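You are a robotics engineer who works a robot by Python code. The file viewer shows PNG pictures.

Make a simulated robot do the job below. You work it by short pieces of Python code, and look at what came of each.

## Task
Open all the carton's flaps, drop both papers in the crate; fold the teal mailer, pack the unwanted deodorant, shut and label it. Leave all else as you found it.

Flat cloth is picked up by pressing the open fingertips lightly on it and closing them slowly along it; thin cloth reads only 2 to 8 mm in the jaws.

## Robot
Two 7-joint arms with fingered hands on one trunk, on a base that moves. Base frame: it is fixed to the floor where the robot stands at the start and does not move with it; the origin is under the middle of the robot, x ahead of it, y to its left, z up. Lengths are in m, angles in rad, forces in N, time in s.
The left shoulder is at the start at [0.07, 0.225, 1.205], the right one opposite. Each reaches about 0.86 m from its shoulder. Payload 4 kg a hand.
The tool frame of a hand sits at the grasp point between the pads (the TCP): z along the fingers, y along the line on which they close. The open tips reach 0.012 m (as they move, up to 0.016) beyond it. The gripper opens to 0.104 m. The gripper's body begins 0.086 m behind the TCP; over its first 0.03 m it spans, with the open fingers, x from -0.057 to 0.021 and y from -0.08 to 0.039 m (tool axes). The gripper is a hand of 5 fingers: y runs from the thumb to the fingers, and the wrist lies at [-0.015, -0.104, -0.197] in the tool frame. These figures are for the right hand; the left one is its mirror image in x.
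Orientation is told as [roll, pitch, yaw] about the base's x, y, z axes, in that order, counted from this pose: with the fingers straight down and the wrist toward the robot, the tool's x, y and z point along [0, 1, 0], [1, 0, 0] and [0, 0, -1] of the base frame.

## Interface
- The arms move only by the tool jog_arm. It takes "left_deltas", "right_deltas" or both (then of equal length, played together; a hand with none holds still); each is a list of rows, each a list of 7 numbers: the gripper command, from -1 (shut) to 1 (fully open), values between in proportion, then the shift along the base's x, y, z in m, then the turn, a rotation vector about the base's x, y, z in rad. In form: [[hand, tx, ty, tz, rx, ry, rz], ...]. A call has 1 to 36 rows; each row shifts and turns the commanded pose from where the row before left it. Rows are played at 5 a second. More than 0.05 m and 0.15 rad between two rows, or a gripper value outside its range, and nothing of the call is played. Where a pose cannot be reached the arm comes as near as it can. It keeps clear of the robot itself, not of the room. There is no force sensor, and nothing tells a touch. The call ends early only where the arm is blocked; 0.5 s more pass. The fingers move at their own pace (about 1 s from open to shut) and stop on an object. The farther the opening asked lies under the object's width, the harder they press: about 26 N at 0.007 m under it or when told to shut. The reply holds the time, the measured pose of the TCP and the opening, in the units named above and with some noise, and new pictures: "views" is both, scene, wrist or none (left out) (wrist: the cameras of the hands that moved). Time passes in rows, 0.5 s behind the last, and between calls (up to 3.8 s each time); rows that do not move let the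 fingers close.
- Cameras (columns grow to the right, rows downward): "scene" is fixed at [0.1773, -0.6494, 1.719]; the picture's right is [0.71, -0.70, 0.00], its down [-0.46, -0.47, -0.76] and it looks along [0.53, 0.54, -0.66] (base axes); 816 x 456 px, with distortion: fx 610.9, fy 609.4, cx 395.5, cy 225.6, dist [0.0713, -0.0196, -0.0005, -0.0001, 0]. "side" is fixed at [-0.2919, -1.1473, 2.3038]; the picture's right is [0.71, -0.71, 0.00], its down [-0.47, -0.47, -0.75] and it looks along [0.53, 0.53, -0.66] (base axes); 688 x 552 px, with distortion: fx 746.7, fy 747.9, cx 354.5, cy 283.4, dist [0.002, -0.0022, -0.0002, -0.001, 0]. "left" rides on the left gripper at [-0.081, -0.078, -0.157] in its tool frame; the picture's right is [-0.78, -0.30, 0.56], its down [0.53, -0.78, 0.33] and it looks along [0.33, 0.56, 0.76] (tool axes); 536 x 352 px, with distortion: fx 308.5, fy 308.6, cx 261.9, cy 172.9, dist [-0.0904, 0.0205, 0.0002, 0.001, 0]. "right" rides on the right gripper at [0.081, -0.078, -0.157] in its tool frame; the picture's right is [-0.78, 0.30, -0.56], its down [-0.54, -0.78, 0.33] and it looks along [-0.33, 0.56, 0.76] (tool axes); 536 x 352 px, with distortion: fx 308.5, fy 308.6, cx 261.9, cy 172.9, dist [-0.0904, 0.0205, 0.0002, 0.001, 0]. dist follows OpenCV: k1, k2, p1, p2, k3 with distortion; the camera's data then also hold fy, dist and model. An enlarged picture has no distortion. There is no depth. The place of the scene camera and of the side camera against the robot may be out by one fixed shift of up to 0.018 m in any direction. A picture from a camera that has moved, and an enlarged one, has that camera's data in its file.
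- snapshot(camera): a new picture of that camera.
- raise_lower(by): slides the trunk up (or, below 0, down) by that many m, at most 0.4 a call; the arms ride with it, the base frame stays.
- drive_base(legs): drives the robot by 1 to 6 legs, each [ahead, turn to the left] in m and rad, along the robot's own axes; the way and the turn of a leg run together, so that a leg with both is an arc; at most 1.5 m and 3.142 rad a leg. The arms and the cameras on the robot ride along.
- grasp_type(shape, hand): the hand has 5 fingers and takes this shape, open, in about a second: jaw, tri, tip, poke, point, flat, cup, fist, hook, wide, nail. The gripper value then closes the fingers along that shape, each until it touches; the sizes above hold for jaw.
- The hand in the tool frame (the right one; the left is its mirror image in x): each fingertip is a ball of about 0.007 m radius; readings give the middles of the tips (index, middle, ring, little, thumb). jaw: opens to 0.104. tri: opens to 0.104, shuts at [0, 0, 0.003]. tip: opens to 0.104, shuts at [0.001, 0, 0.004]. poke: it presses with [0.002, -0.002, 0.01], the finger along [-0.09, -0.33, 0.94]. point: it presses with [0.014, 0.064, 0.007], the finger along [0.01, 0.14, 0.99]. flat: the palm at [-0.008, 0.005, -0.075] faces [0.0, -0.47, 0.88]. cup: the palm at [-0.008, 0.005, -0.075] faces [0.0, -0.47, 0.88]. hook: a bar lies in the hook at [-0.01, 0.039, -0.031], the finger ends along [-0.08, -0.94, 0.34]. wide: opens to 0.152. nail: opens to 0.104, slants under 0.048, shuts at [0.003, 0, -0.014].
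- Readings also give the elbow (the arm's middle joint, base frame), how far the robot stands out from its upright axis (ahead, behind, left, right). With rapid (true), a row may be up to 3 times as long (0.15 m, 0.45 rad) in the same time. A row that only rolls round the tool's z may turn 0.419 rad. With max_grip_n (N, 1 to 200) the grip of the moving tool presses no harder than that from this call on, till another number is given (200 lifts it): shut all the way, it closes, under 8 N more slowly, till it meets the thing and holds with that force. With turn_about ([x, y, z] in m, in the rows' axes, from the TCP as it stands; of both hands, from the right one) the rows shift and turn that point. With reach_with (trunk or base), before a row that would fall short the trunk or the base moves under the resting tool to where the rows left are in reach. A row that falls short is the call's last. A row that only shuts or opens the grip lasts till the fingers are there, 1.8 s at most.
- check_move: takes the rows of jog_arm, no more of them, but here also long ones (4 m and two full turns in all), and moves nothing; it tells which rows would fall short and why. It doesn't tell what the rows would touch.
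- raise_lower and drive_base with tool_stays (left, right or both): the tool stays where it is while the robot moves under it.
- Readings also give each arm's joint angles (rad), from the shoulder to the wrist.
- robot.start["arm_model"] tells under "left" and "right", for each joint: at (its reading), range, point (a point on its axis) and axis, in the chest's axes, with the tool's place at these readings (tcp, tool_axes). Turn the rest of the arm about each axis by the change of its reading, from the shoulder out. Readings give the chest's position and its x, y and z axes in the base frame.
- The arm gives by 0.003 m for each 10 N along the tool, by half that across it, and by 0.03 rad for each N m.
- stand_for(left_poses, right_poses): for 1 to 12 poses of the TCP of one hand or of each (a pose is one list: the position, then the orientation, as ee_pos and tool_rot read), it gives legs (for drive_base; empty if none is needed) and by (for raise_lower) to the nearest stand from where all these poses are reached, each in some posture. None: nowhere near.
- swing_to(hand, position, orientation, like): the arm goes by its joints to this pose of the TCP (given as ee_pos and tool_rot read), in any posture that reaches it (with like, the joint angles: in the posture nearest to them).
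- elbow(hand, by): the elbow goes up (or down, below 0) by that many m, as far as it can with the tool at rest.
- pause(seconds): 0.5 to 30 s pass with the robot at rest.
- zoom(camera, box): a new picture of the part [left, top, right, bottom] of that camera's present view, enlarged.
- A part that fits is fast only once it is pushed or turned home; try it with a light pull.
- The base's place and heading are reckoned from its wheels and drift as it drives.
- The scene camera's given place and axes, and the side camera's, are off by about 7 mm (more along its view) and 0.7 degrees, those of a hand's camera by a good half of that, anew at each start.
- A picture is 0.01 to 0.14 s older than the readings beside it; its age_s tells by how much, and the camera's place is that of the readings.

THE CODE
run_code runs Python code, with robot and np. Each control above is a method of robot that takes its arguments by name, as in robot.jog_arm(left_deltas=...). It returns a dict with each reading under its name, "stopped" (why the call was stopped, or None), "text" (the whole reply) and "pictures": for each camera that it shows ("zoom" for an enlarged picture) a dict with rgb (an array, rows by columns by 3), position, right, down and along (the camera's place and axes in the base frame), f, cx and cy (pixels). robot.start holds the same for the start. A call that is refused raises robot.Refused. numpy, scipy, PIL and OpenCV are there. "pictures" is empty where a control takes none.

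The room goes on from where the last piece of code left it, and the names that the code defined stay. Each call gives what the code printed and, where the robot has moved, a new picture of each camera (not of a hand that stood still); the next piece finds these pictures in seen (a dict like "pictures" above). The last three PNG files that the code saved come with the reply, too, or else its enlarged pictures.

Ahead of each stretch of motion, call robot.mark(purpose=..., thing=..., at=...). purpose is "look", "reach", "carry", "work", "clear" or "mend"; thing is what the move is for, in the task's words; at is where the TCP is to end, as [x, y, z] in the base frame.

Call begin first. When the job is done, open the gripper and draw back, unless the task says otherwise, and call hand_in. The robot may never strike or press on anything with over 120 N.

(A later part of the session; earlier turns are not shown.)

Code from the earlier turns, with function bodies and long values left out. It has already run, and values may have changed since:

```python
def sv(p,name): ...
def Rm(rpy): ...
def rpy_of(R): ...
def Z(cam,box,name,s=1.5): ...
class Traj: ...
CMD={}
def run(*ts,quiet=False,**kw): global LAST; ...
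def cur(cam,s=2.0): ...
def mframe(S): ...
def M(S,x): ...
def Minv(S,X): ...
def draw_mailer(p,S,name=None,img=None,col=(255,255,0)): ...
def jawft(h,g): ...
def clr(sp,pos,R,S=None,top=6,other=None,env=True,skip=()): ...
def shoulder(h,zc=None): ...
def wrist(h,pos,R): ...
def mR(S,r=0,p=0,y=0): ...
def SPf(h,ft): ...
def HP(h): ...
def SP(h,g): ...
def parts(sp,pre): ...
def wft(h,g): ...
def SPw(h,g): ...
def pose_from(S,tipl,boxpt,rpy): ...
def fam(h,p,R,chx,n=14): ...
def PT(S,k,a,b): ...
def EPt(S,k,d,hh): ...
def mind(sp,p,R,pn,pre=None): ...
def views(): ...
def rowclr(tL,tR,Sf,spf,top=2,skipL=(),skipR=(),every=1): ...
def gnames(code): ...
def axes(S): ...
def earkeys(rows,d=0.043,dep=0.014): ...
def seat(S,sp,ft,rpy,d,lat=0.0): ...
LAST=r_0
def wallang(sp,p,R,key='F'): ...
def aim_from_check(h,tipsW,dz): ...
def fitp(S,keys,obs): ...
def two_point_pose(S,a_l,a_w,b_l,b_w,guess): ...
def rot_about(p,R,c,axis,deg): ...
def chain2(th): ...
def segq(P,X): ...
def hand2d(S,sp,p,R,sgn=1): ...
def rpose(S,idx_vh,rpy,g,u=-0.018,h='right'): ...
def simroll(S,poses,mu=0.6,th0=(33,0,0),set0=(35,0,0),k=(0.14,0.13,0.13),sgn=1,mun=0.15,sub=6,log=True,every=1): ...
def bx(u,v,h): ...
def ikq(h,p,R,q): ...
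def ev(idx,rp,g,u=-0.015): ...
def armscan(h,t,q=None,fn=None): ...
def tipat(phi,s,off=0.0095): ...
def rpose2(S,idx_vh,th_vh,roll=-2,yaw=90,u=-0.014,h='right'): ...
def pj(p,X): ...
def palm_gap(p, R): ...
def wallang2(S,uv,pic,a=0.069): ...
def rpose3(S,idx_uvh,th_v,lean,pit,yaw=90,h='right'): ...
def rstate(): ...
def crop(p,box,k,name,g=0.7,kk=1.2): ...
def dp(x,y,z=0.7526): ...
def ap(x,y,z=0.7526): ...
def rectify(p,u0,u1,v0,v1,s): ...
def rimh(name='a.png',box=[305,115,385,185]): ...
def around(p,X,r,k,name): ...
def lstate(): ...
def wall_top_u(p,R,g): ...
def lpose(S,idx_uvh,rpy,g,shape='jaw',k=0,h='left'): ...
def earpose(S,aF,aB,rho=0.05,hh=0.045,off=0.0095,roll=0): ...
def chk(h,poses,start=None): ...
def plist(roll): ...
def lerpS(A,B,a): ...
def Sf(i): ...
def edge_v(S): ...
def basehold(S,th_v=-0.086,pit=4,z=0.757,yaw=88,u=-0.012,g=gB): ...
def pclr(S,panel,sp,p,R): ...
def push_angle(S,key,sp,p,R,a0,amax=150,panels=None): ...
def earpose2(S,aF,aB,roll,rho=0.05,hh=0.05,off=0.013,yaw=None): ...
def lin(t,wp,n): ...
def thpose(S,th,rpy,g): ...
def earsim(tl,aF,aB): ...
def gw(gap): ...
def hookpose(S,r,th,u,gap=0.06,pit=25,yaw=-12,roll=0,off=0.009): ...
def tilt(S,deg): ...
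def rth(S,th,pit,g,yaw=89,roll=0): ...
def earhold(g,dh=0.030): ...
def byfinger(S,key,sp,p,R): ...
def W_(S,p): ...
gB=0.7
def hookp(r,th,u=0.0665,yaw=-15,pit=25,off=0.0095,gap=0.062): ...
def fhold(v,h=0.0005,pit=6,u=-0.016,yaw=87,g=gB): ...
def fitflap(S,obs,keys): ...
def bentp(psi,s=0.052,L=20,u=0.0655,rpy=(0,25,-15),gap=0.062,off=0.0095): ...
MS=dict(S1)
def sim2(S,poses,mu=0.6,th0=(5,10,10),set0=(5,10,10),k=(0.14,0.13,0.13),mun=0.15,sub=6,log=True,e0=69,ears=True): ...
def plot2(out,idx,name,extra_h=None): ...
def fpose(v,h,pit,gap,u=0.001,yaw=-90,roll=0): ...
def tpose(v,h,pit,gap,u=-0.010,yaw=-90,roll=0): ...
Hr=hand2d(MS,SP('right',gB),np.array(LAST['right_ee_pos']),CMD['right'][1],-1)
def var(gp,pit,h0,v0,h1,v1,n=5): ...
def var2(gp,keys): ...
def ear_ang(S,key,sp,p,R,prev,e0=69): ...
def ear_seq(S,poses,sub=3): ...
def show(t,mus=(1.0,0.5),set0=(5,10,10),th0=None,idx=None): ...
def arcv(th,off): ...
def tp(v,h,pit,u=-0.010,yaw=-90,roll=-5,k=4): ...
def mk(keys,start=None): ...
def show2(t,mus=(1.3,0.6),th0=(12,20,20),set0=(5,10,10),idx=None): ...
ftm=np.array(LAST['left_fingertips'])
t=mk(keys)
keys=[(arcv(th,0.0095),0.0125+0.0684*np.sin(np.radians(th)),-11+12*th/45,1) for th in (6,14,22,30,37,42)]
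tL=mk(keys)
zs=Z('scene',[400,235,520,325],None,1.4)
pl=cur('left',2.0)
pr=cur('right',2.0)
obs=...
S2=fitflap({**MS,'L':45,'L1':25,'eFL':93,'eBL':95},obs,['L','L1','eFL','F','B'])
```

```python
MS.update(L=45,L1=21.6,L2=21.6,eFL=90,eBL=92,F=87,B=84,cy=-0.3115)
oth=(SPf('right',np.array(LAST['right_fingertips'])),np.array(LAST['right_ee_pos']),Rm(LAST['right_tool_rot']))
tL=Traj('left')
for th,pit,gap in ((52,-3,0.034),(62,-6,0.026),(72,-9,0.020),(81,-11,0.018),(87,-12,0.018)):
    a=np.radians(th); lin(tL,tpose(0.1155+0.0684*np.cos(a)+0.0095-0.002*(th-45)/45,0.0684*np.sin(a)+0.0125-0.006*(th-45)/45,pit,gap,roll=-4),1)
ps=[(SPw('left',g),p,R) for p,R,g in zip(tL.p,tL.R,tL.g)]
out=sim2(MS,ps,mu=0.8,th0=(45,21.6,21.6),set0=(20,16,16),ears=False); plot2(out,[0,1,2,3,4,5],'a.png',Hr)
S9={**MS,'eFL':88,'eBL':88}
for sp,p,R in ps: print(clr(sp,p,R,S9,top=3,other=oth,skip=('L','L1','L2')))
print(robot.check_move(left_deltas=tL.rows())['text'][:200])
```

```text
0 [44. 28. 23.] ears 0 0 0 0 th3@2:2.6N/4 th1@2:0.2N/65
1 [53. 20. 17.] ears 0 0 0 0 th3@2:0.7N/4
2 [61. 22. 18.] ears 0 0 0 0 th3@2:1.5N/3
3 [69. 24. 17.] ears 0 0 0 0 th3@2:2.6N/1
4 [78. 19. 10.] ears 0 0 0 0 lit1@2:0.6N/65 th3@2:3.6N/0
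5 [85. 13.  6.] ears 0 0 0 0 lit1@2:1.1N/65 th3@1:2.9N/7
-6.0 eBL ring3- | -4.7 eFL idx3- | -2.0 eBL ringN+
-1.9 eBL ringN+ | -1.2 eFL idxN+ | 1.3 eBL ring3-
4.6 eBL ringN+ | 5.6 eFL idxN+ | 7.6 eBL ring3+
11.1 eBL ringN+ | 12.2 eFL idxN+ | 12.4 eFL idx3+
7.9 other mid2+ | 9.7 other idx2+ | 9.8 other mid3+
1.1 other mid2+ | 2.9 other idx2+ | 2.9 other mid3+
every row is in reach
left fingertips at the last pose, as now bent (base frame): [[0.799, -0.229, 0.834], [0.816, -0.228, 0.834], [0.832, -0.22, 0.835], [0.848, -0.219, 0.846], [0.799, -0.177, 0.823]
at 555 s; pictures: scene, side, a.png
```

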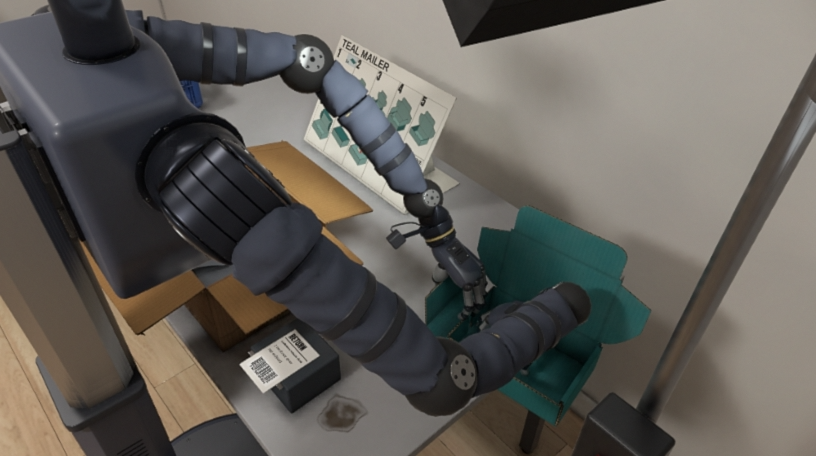

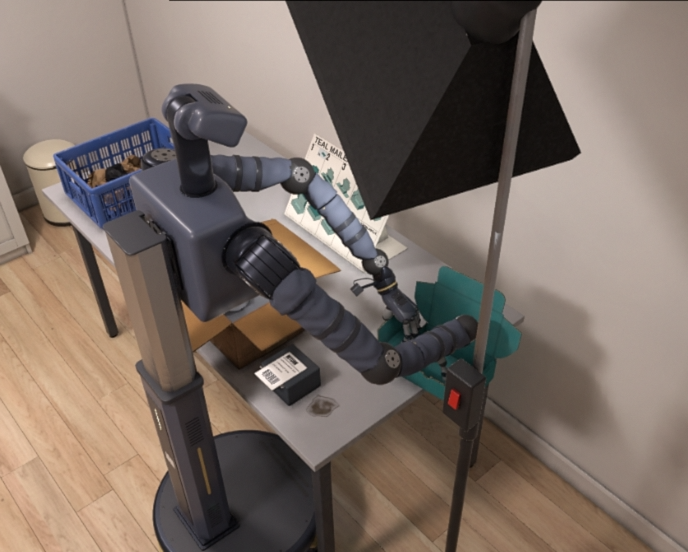

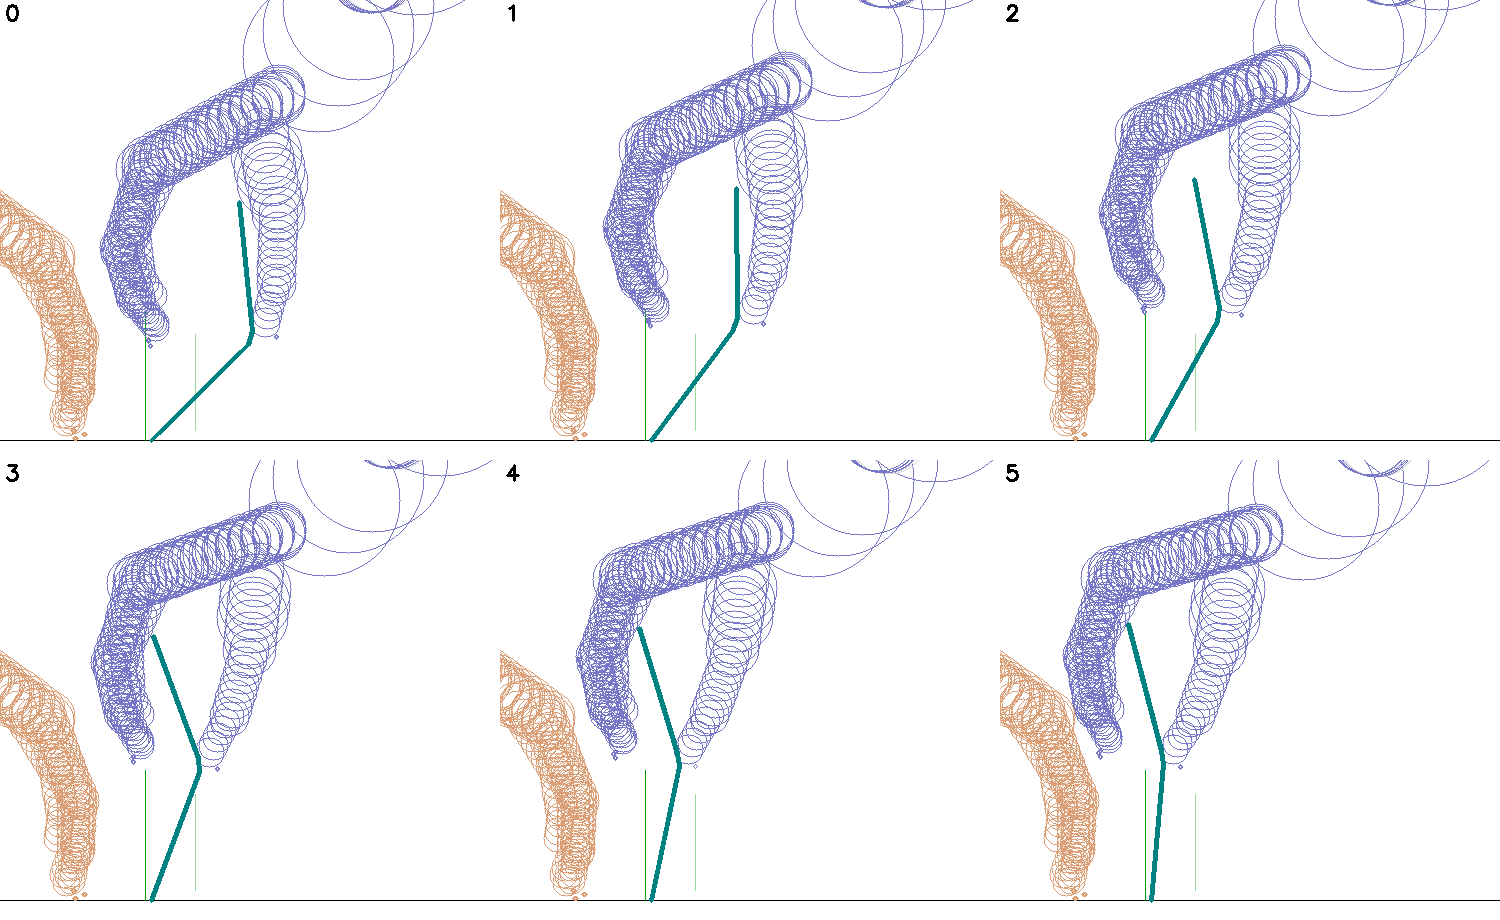

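```python
print(np.degrees(rpy_of(mframe(MS)[1].T@CMD['right'][1])), Minv(MS,CMD['right'][0]+CMD['right'][1]@jawft('right',gB)[0]))
tR=Traj('right'); tR.via([fhold(0.018,u=-0.012,yaw=85,pit=5)],n=4)
tL=Traj('left'); tL.hold(1)
for th,pit,gap in ((52,-2,0.038),(62,-4,0.034),(72,-6,0.032),(81,-7,0.032),(88,-8,0.032)):
    a=np.radians(th); lin(tL,tpose(0.1155+0.0684*np.cos(a)+0.0095-0.002*(th-45)/45,0.0684*np.sin(a)+0.0135-0.007*(th-45)/45,pit,gap,roll=-4),1)
ps=[(SPw('left',g),p,R) for p,R,g in zip(tL.p,tL.R,tL.g)]
out=sim2(MS,ps,mu=0.8,th0=(45,21.6,21.6),set0=(20,16,16),ears=False)
rowclr(tL,tR,S9,{'left':lambda g:SPw('left',g),'right':lambda g:SP('right',g)},top=2,skipL=('L','L1','L2'),skipR=('base','table'))
print(armscan('right',tR)[0]); tR.hold(len(tL)-len(tR)); print(robot.check_move(left_deltas=tL.rows(),right_deltas=tR.rows())['text'][:100])
```

```text
[ 0.      6.     80.5162] [-0.0085  0.076   0.0005]
0 [44. 28. 23.] ears 0 0 0 0 th3@2:2.6N/4 th1@2:0.2N/65
1 [45. 28. 23.] ears 0 0 0 0 th3@2:1.9N/3 th1@2:0.2N/65
2 [53. 20. 18.] ears 0 0 0 0 th3@2:0.7N/5
3 [60. 23. 19.] ears 0 0 0 0 th3@2:1.6N/4
4 [69. 25. 18.] ears 0 0 0 0 th3@2:2.8N/2
5 [77. 26. 16.] ears 0 0 0 0 th3@2:0.5N/2 th3@1:3.8N/7
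6 [86. 20. 15.] ears 0 0 0 0 lit1@2:0.1N/65 th3@1:2.1N/6
0  L -6.0 eBL ring3- | -4.7 eFL idx3- || R 15.5 other palm+ | 17.8 other mid1+
1  L -6.0 eBL ring3- | -4.7 eFL idx3- || R 25.7 other palm+ | 27.5 other mid1+
2  L 1.2 eBL ring3+ | 1.8 eFL idx3+ || R 28.7 B lit2+ | 29.8 B lit1+
3  L 9.2 eBL ring3+ | 9.2 eFL idx3+ || R 21.1 R2 thN- | 23.7 R2 th3-
4  L 17.6 eFL idx3+ | 18.0 eBL ring3+ || R 12.4 R2 thN- | 14.9 R2 th3-
5  L 19.1 eFL th3- | 24.6 eFL thN- || R 12.4 R2 thN- | 14.9 R2 th3-
6  L 13.6 eFL th3- | 16.9 eFL thN- || R 12.4 R2 thN- | 14.9 R2 th3-
[137, 135, 132, 131, 131]
every row is in reach
left fingertips at the last pose, as now bent (base frame): [[0.801, -0.238, 0
at 555 s; pictures: scene, side
```

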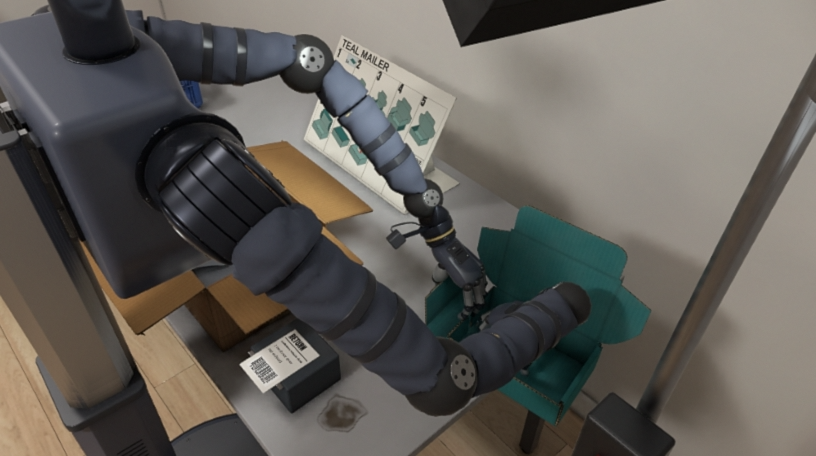

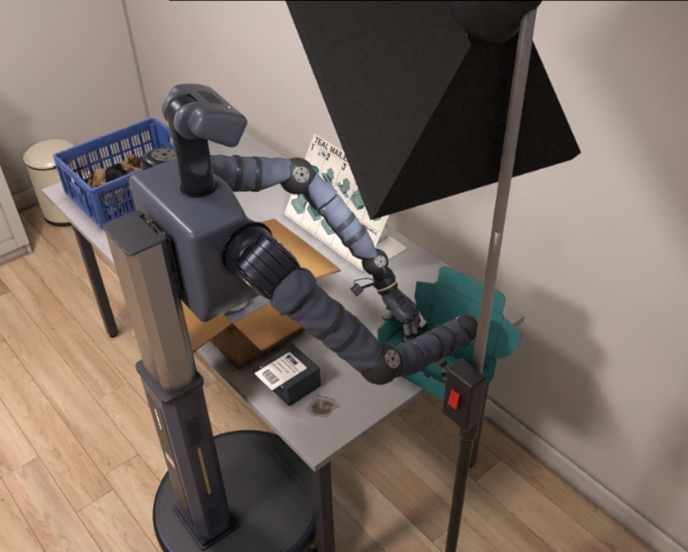

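```python
tR=Traj('right'); tR.via([fhold(0.0225,u=-0.010,yaw=85,pit=5)],n=4)
tL=Traj('left'); tL.hold(2)
for th,pit,gap in ((52,-2,0.038),(62,-4,0.034),(72,-6,0.032),(81,-7,0.032),(88,-8,0.032)):
    a=np.radians(th); lin(tL,tpose(0.1155+0.0684*np.cos(a)+0.0095-0.002*(th-45)/45,0.0684*np.sin(a)+0.0135-0.007*(th-45)/45,pit,gap,roll=-4),1)
robot.mark(purpose='work',thing='teal mailer left side wall',at=[float(x) for x in tL.p[-1]])
run(tL,tR); lstate(); rstate()
zs=Z('scene',[400,235,520,325],None,1.4); sv(zs,'a.png'); pl=cur('left',2.0); sv(pl,'b.png'); pr=cur('right',2.0); sv(pr,'c.png')
```

```text
TEXT: ["left joints allow a turn about the tool's z of: [0.349, -0.175]", "right joints allow a turn about the tool's z of: [2.618, -0.524]"]
t 556.7 stopped None chest [0.3449, 0.0575, 1.3008] base [0.3462, 0.0576, -0.084]
  left wide pos [0.8039, -0.2112, 0.8324] rpy [ -3.8  -8.3 -82.6] gap 0.0328 err mm [ 0.6  0.3 -0.1] deg [-0.2 -0.2  0. ]
    q [1.306, -0.279, -2.344, 0.89, -0.241, 0.206, 1.99] elbow [0.7224, 0.1452, 1.2084]
  right jaw pos [0.8222, -0.3383, 0.7675] rpy [-0.5  3.8 92.3] gap 0.0836 err mm [0.7 2.6 8.1] deg [ 1.2 -0.4 -0. ]
    q [0.63, 0.599, -0.604, 0.757, 1.426, -1.4, -1.939] elbow [0.5583, -0.3637, 1.0838]
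L tcp [-0.0092  0.1023  0.0811] defl [ 0.6  0.3 -0.1] gap 0.0328
[[-0.0157, 0.0794, 0.0811], [0.0015, 0.0783, 0.0797], [0.0178, 0.0784, 0.0822], [0.0336, 0.0782, 0.0943], [-0.0091, 0.1284, 0.075]]
tcp [-0.0074 -0.0261  0.0162] defl [0.7 2.6 8.1] gap 0.0836
[[-0.009, 0.0262, 0.0097], [0.0076, 0.0175, 0.0094], [0.0248, 0.0232, 0.0123], [0.0401, 0.0233, 0.0293], [-0.0121, -0.0781, 0.016]]
at 557 s; pictures: scene, right, left, side, a.png, b.png, c.png
```

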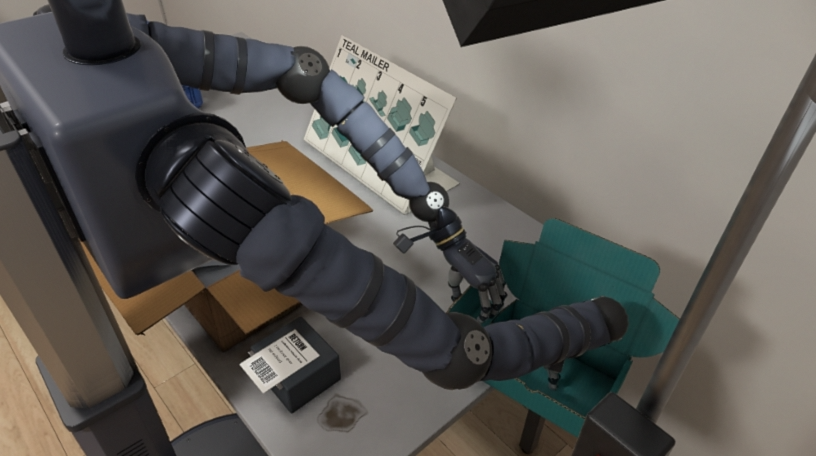

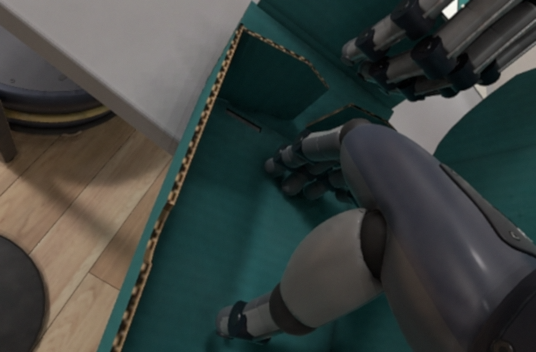

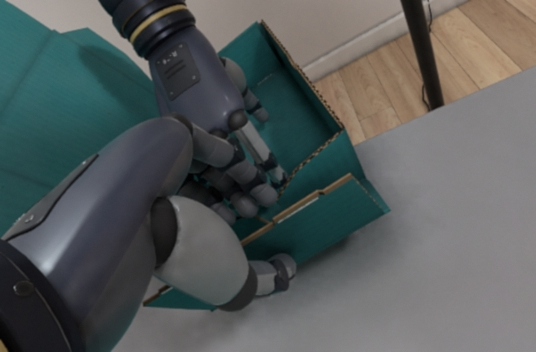

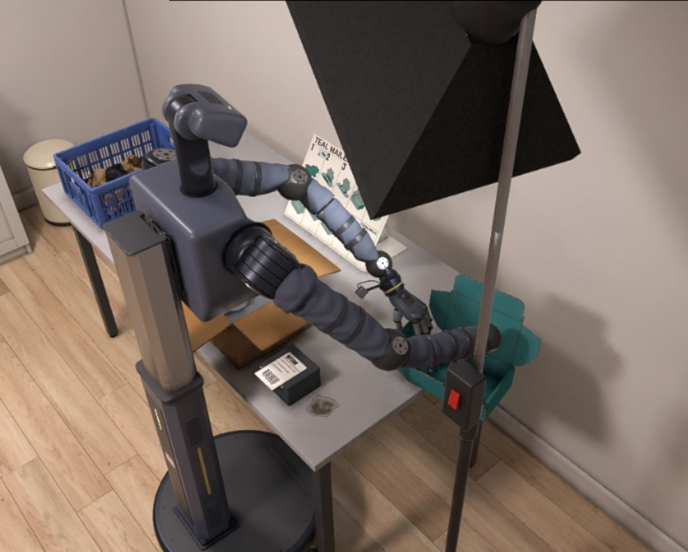

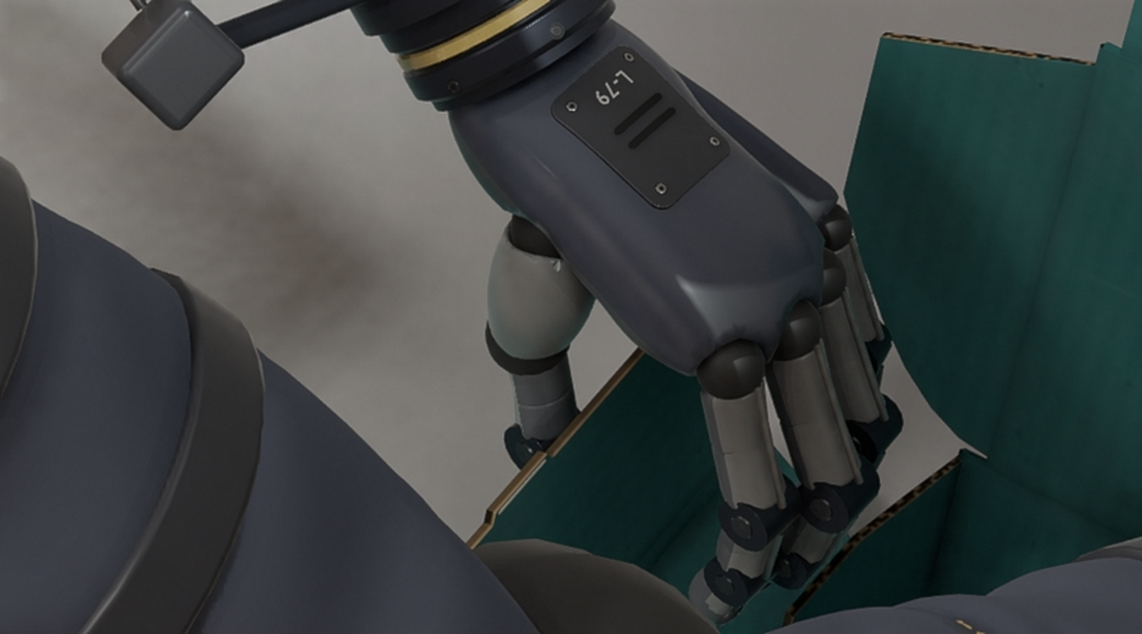

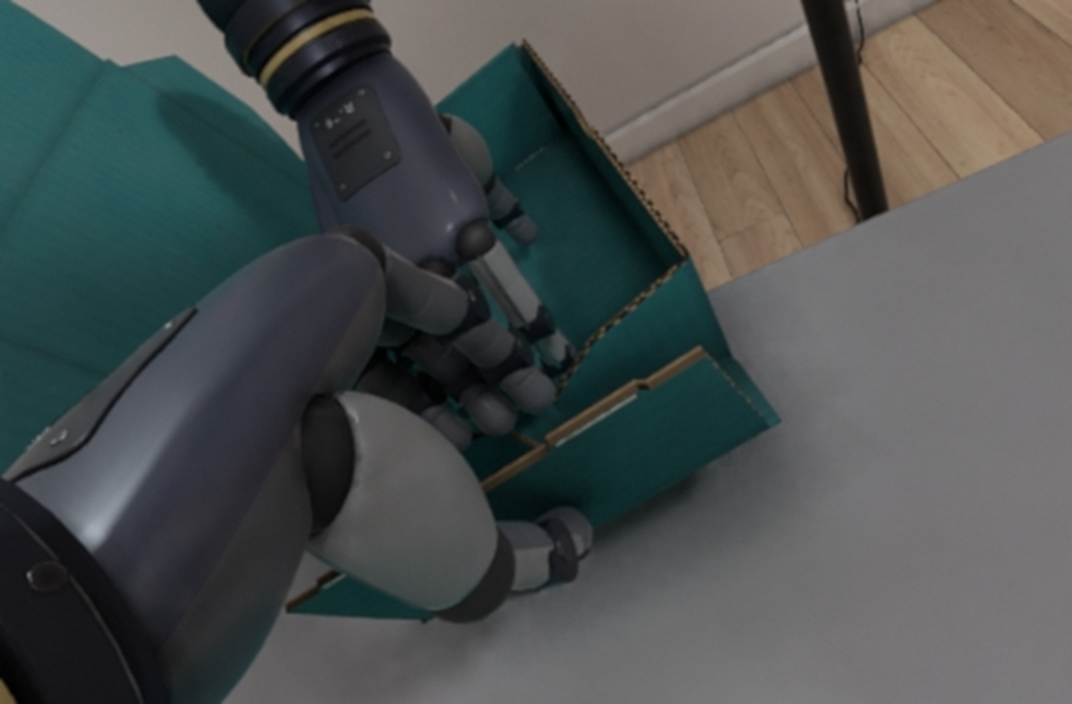

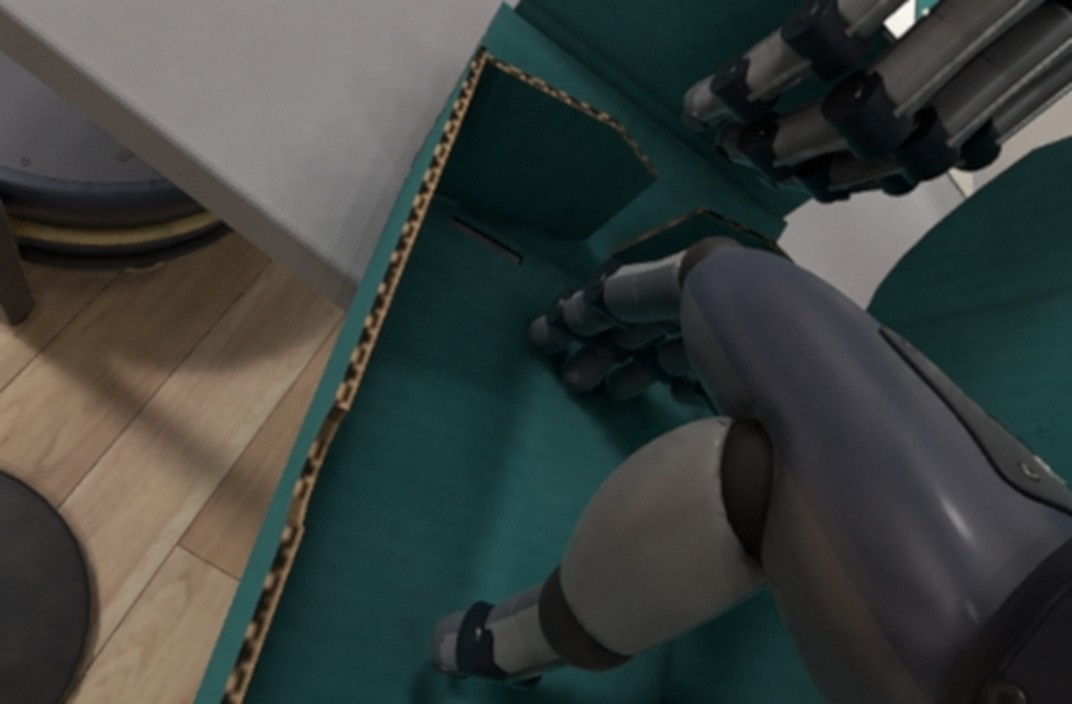

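```python
zs=Z('scene',[420,230,600,400],None,1.4); sv(zs,'a.png')
zs0=Z('scene',[400,235,520,325],None,1.4)
obs=[(zs0,(962,452),'eBL',0,0.065),(zs0,(884,36),'wL',0.058,0.115),(zs0,(847,190),'wL',0.058,0.062),
(pl,(701,350),'L2',0.0657,0.068),(pl,(779,420),'L',0.068,0.074),(pl,(289,609),'L2',0.0657,-0.068),(pl,(426,622),'L',0.068,-0.074),(pl,(686,260),'eFL',0,0.065),
(pr,(486,52),'eFL',0,0.065),(pr,(655,175),'eFL',0.07,0.049),(pr,(585,240),'eFL',0.07,0.005),(pr,(702,210),'eBL',0.07,0.049),(pr,(614,252),'eBL',0.07,0.005),(pr,(505,4),'L',0.068,0.074),(pr,(787,220),'L',0.068,-0.074)]
S2=fitflap({**MS,'cy':-0.364,'cx':0.833,'L':30,'L1':22,'eFL':80,'eBL':80},obs,['cx','cy','yaw','L','L1','eFL','eBL','F','B'])
draw_mailer(zs,S2,'a.png'); draw_mailer(pl,S2,'b.png'); draw_mailer(pr,S2,'c.png'); print(edge_v(S2))
```

```text
{'cx': 0.8404, 'cy': -0.3674, 'yaw': 10.6822, 'L': 37.5674, 'L1': 22.9704, 'eFL': 79.2265, 'eBL': 80.0541, 'F': 85.2321, 'B': 82.7792} [ 1. -3.  0.  0.  0.  1. -3.  1. -4.  3. -3.  1. -1.  2.  0.  7. -9.  5. -3.  2. -5. -3.  1. -1. -6. -1. -3. -3. -3. -2.]
0.05744737956809258
at 557 s; pictures: a.png, b.png, c.png
```

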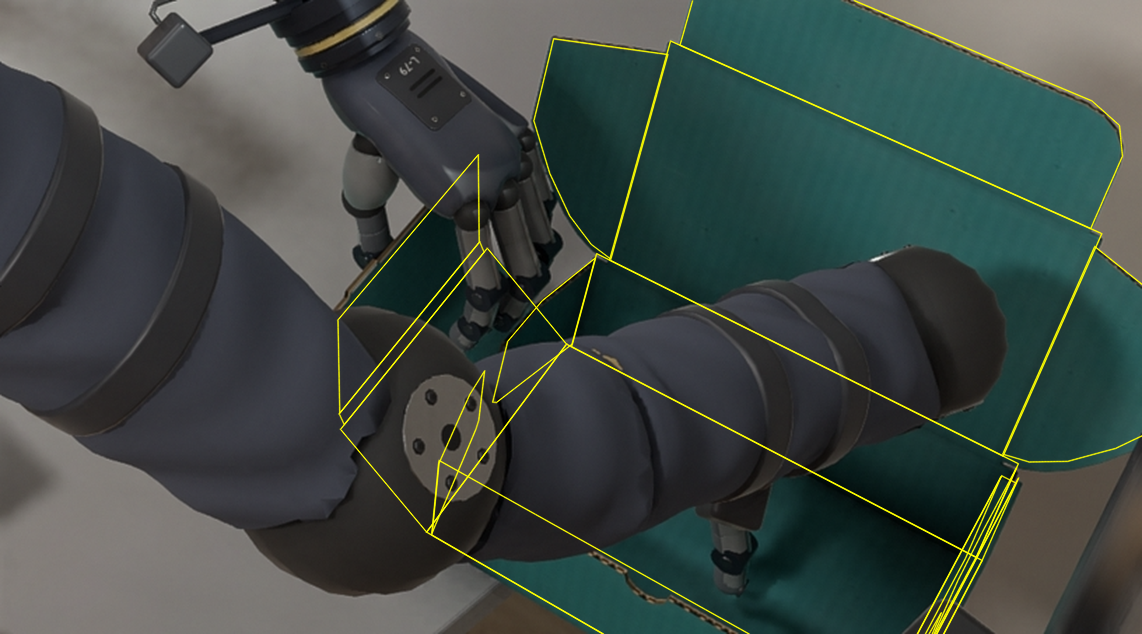

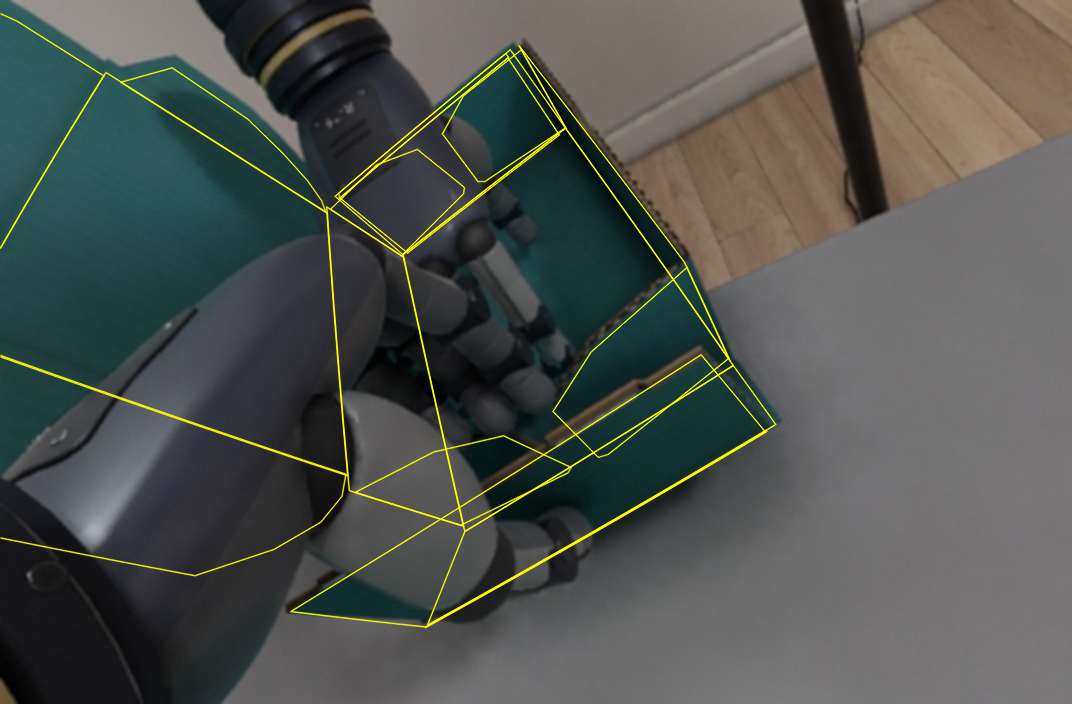

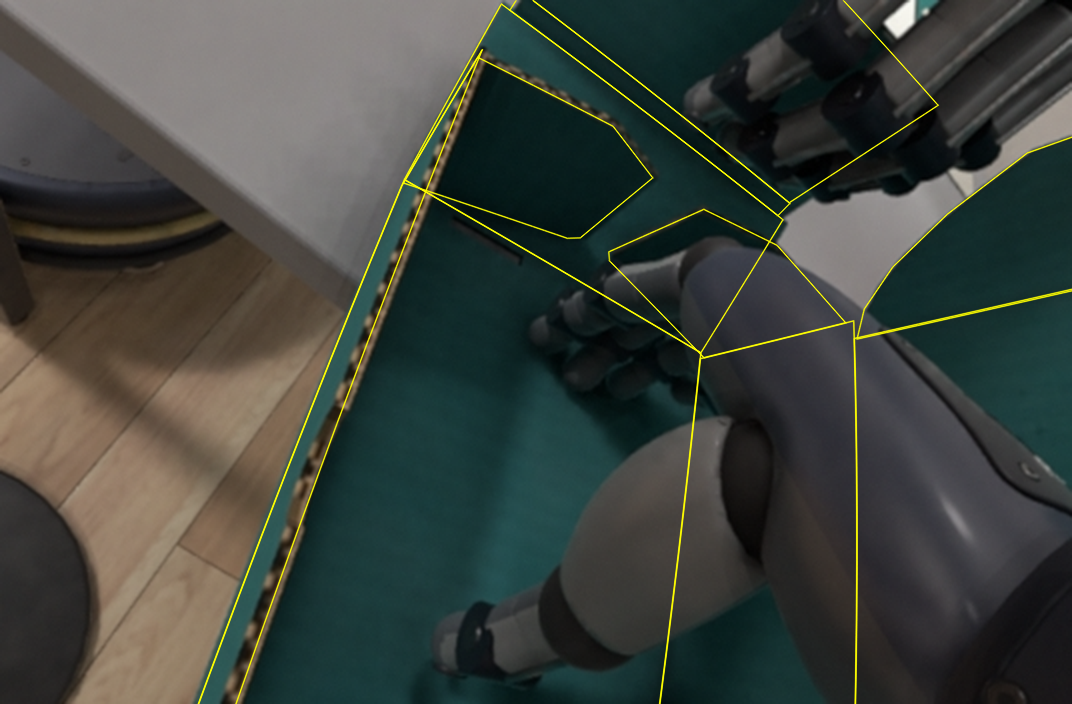

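```python
MS=dict(S2); lstate(); rstate()
print(np.degrees(rpy_of(mframe(MS)[1].T@CMD['left'][1])), np.degrees(rpy_of(mframe(MS)[1].T@CMD['right'][1])))
def carry(S0,S1,pose):
    c0,R0_=mframe(S0); c1,R1_=mframe(S1); Q=R1_@R0_.T; return c1+Q@(pose[0]-c0),Q@pose[1],pose[2]
for cx,cy,yw in ((0.825,-0.25,0),(0.825,-0.195,0),(0.835,-0.195,-2),(0.815,-0.195,-2)):
    S={**MS,'cx':cx,'cy':cy,'yaw':yw}; print(cx,cy,yw,'edge',round(edge_v(S),3))
    for nm,ps in (('pinch',lpose(S,(-0.012,0.184,0.075),(-4,-6,-90),-1,'wide',k=4)),('reapp',lpose(S,(-0.014,0.192,0.10),(-4,-18,-90),gw(0.034),'wide')),('drape0',lpose(S,(-0.014,0.10,0.028),(0,0,-90),gw(0.08),'wide')),('drape10',lpose(S,(-0.014,0.10,0.028),(0,10,-90),gw(0.08),'wide'))):
        t=Traj('left'); t.via([ps]); print('  ',nm,clr(SPw('left',ps[2]),ps[0],ps[1],None,top=2,skip=('table',)),'arm',armscan('left',t)[0][-1],'d',round(float(np.linalg.norm(wrist('left',ps[0],ps[1])-shoulder('left'))),3) if 0 else '')
    t=Traj('right'); t.via([carry(MS,S,CMD['right'])]); print('  R',armscan('right',t)[0], robot.check_move(right_deltas=t.rows())['text'][:60])
```

```text
L tcp [-0.0069  0.1602  0.0811] defl [ 0.6  0.3 -0.1] gap 0.0328
[[-0.0147, 0.1377, 0.0811], [0.0024, 0.1356, 0.0797], [0.0187, 0.1348, 0.0822], [0.0345, 0.1337, 0.0943], [-0.0052, 0.1863, 0.075]]
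tcp [-0.0125  0.032   0.0162] defl [0.7 2.6 8.1] gap 0.0836
[[-0.011, 0.0842, 0.0097], [0.005, 0.0746, 0.0094], [0.0225, 0.0793, 0.0123], [0.0378, 0.0785, 0.0293], [-0.0201, -0.0197, 0.016]]
[ -4.      -8.     -93.2984] [ 0.      5.     81.7016]
0.825 -0.25 0 edge -0.063
   pinch  arm 81 d 
   reapp 20.2 flapFar collar- | 38.5 flapFar th1- arm 66 d 
   drape0  arm 72 d 
   drape10  arm 114 d 
  R [133, 134, 138, 144, 148, 151] every row is in reach
right fingertips at the last pose, as 
0.825 -0.195 0 edge -0.118
   pinch 21.8 flapFar collar- | 40.0 flapFar th1- arm 78 d 
   reapp -15.3 flapFar th1+ | 7.7 flapFar th2+ arm 66 d 
   drape0 23.4 flapFar collar- | 29.4 flapFar cam- arm 45 d 
   drape10  arm 80 d 
  R [133, 135, 141, 148, 155, 165, 170] right hand would fall short: row 5, 6 (row 5: the arm would 
0.835 -0.195 -2 edge -0.119
   pinch 29.8 flapFar collar- arm 84 d 
   reapp -6.8 flapFar th1- | 7.9 flapFar th2+ arm 73 d 
   drape0 28.5 flapFar cam- | 29.5 flapFar collar- arm 50 d 
   drape10  arm 83 d 
  R [133, 136, 143, 151, 159, 169, 175] right hand would fall short: row 5, 6 (row 5: the arm would 
0.815 -0.195 -2 edge -0.118
   pinch 21.6 flapFar collar- | 39.7 flapFar th1- arm 78 d 
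   reapp -15.5 flapFar th1+ | 7.7 flapFar th2+ arm 66 d 
   drape0 23.3 flapFar collar- | 26.7 flapFar cam- arm 45 d 
   drape10  arm 80 d 
  R [133, 134, 139, 145, 151, 160, 165] right hand would fall short: row 5, 6 (row 5: the arm would
at 557 s; pictures: scene, side
```

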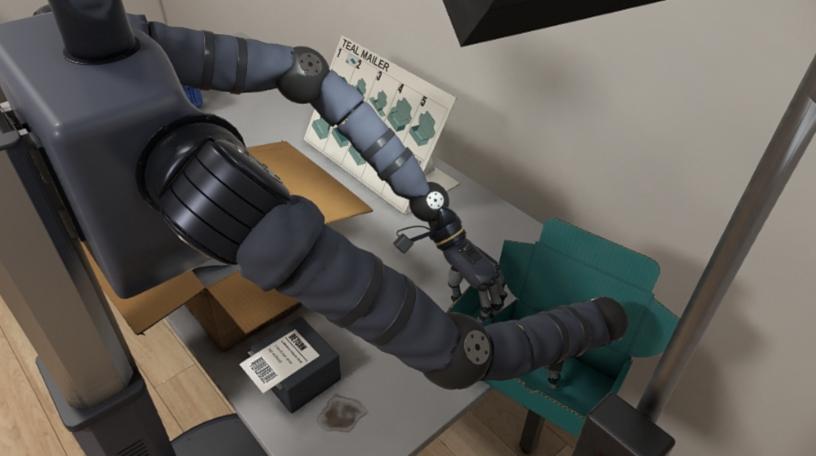

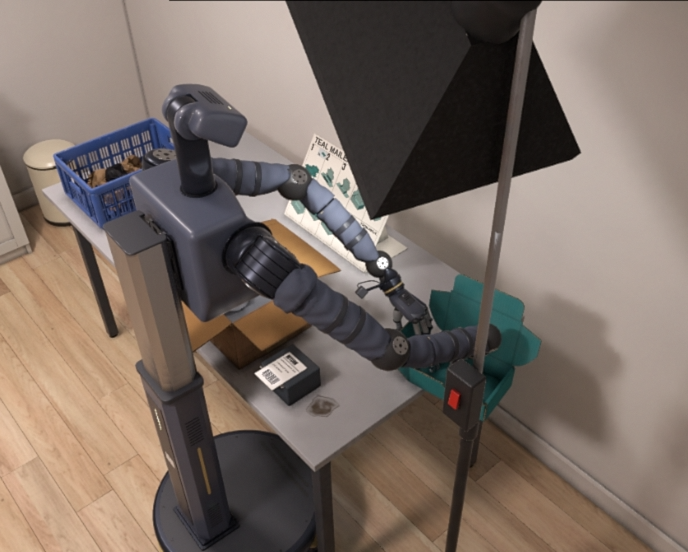

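```python
def pinch(S,v,h,pit,u=-0.007,g=-1,roll=-4,yaw=-90):
    R=mR(S,roll,pit,yaw); return M(S,np.array([u,v,h]))-R@np.array([0,0,0.003]),R,g
tL=Traj('left'); lin(tL,pinch(MS,0.1755,0.078,-6),3); tL.hold(1)
ST={**MS,'cx':0.825,'cy':-0.25,'yaw':0.0}
robot.mark(purpose='mend',thing='teal mailer slid toward the table edge',at=[float(x) for x in carry(MS,ST,(tL.p[-1],tL.R[-1],-1))[0]])
run(tL,max_grip_n=15); lstate(); rstate()
zs=Z('scene',[420,230,600,400],None,1.4); sv(zs,'a.png'); pl=cur('left',2.0); sv(pl,'b.png'); pr=cur('right',2.0); sv(pr,'c.png')
```

```text
TEXT: ["left joints allow a turn about the tool's z of: [0.524, -0.175]"]
t 558.3 stopped None chest [0.3454, 0.0584, 1.3007] base [0.3462, 0.0576, -0.084]
  left wide pos [0.7986, -0.1968, 0.8323] rpy [ -3.6  -6.3 -79.4] gap 0.0168 err mm [-2.5 -0.9  0. ] deg [-0.2 -0.5 -0. ]
    q [1.375, -0.274, -2.419, 1.005, -0.197, 0.11, 2.07] elbow [0.7298, 0.145, 1.2238]
L tcp [-0.0094  0.1754  0.081 ] defl [-2.5 -0.9  0. ] gap 0.0168
[[-0.0157, 0.1647, 0.0798], [0.0012, 0.1634, 0.0791], [0.0176, 0.1624, 0.0804], [0.0337, 0.1627, 0.0917], [-0.0099, 0.1804, 0.0829]]
tcp [-0.012   0.0287  0.0175] defl [ 1.8 -0.5  9.4] gap 0.0857
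[[-0.0103, 0.0809, 0.011], [0.006, 0.0753, 0.01], [0.0232, 0.0759, 0.0136], [0.0385, 0.0751, 0.0306], [-0.0198, -0.0229, 0.0173]]
at 558 s; pictures: scene, left, side, a.png, b.png, c.png
```

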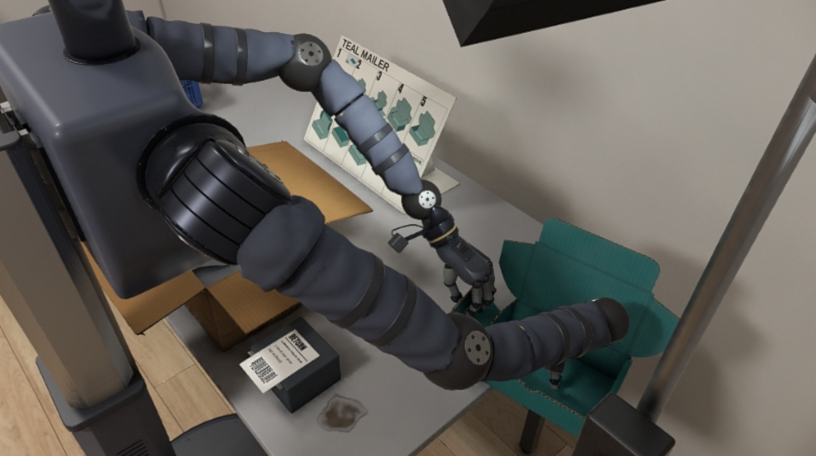

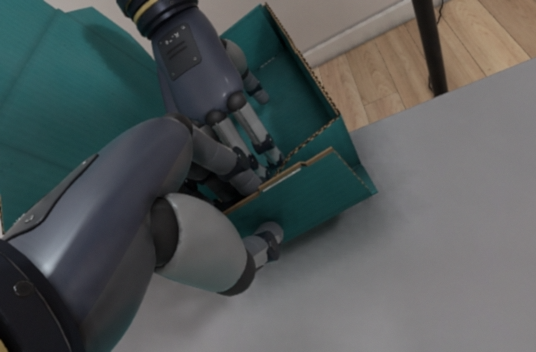

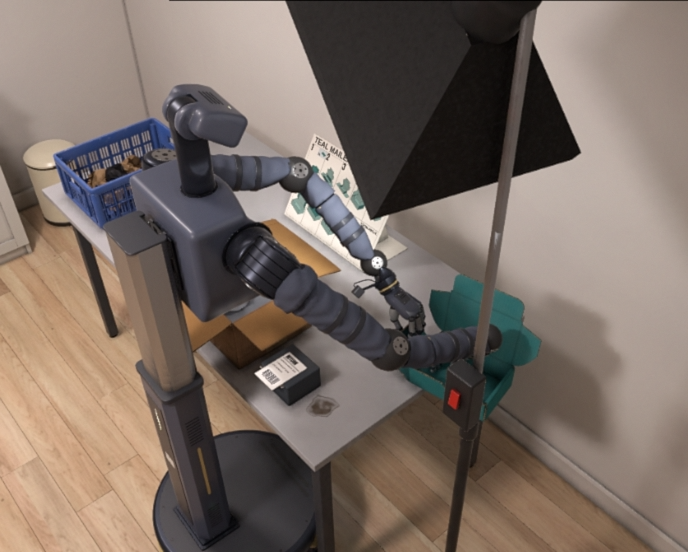

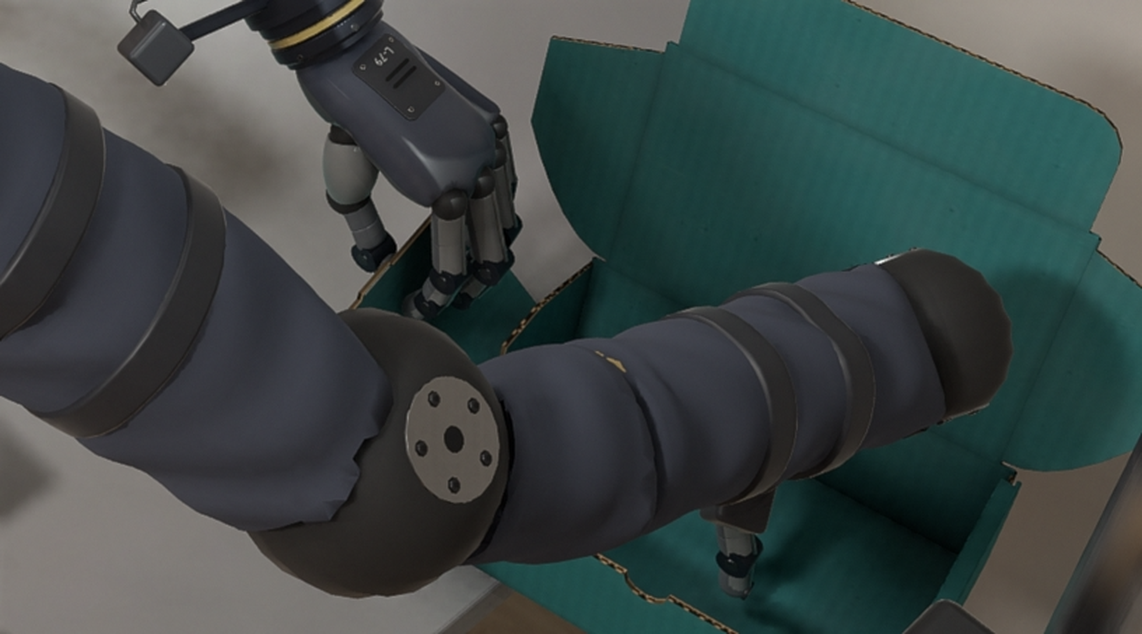

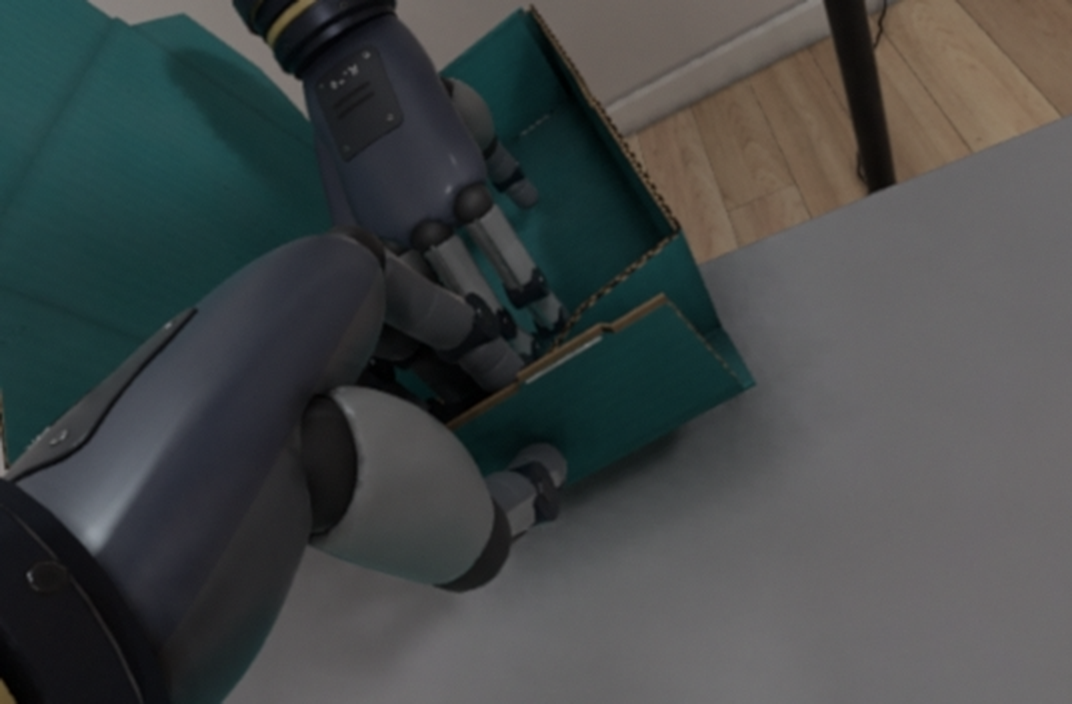

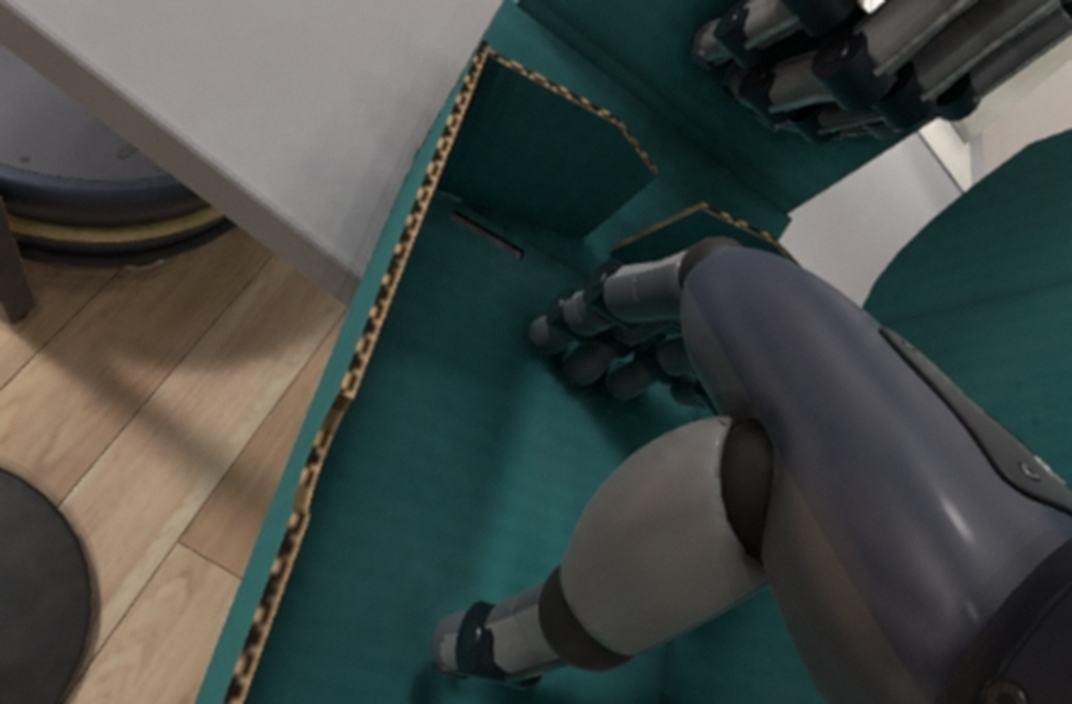

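```python
tL=Traj('left'); tR=Traj('right'); L0=[x.copy() if hasattr(x,'copy') else x for x in CMD['left']]; Rr0=[x.copy() if hasattr(x,'copy') else x for x in CMD['right']]
fs=np.cumsum([0.4,0.8,1,1,1,1,0.8,0.4]); fs/=fs[-1]
for f in fs:
    S={**MS,**{k:MS[k]+f*(ST[k]-MS[k]) for k in ('cx','cy','yaw')}}
    tL.add(*carry(MS,S,L0)); p,R,g=carry(MS,S,Rr0); tR.add(p+np.array([0,0,0.002*min(1,3*f)]),R,g)
print(robot.check_move(left_deltas=tL.rows(),right_deltas=tR.rows())['text'][:40])
run(tL,tR,max_grip_n=20); MS=dict(ST); lstate(); rstate()
zs=Z('scene',[370,210,550,380],None,1.4); sv(zs,'a.png'); pl=cur('left',2.0); sv(pl,'b.png'); pr=cur('right',2.0); sv(pr,'c.png')
```

```text
every row is in reach
left fingertips at
TEXT: ["left joints allow a turn about the tool's z of: [0.873, -0.349]", "right joints allow a turn about the tool's z of: [2.443, -1.92]"]
t 560.6 stopped None chest [0.3453, 0.0565, 1.3014] base [0.3462, 0.0576, -0.084]
  left wide pos [0.8178, -0.0755, 0.8294] rpy [ -4.   -6.6 -90.2] gap 0.0059 err mm [-0.4 -1.3 -2.9] deg [-0.6 -0.  -0.2]
    q [1.283, 0.145, -2.107, 1.196, -0.731, 0.353, 2.04] elbow [0.7501, 0.2795, 1.199]
  right jaw pos [0.8118, -0.2198, 0.7675] rpy [-0.3  4.  81.2] gap 0.0869 err mm [0.5 0.7 6.1] deg [ 0.9 -0.4 -0.5]
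    q [0.443, 0.592, -0.642, 1.218, 1.325, -1.19, -1.398] elbow [0.5145, -0.3562, 1.0562]
L tcp [-0.0072  0.1745  0.0781] defl [-0.4 -1.3 -2.9] gap 0.0059
[[-0.0139, 0.1657, 0.0761], [0.0031, 0.1652, 0.0763], [0.0206, 0.1654, 0.0765], [0.0365, 0.1666, 0.0883], [-0.0087, 0.1795, 0.0774]]
tcp [-0.0132  0.0302  0.0162] defl [0.5 0.7 6.1] gap 0.0869
[[-0.0114, 0.0824, 0.0095], [0.0054, 0.0793, 0.0088], [0.0221, 0.0773, 0.012], [0.0375, 0.0764, 0.0289], [-0.0213, -0.0214, 0.0163]]
at 561 s; pictures: scene, right, left, side, a.png, b.png, c.png
```

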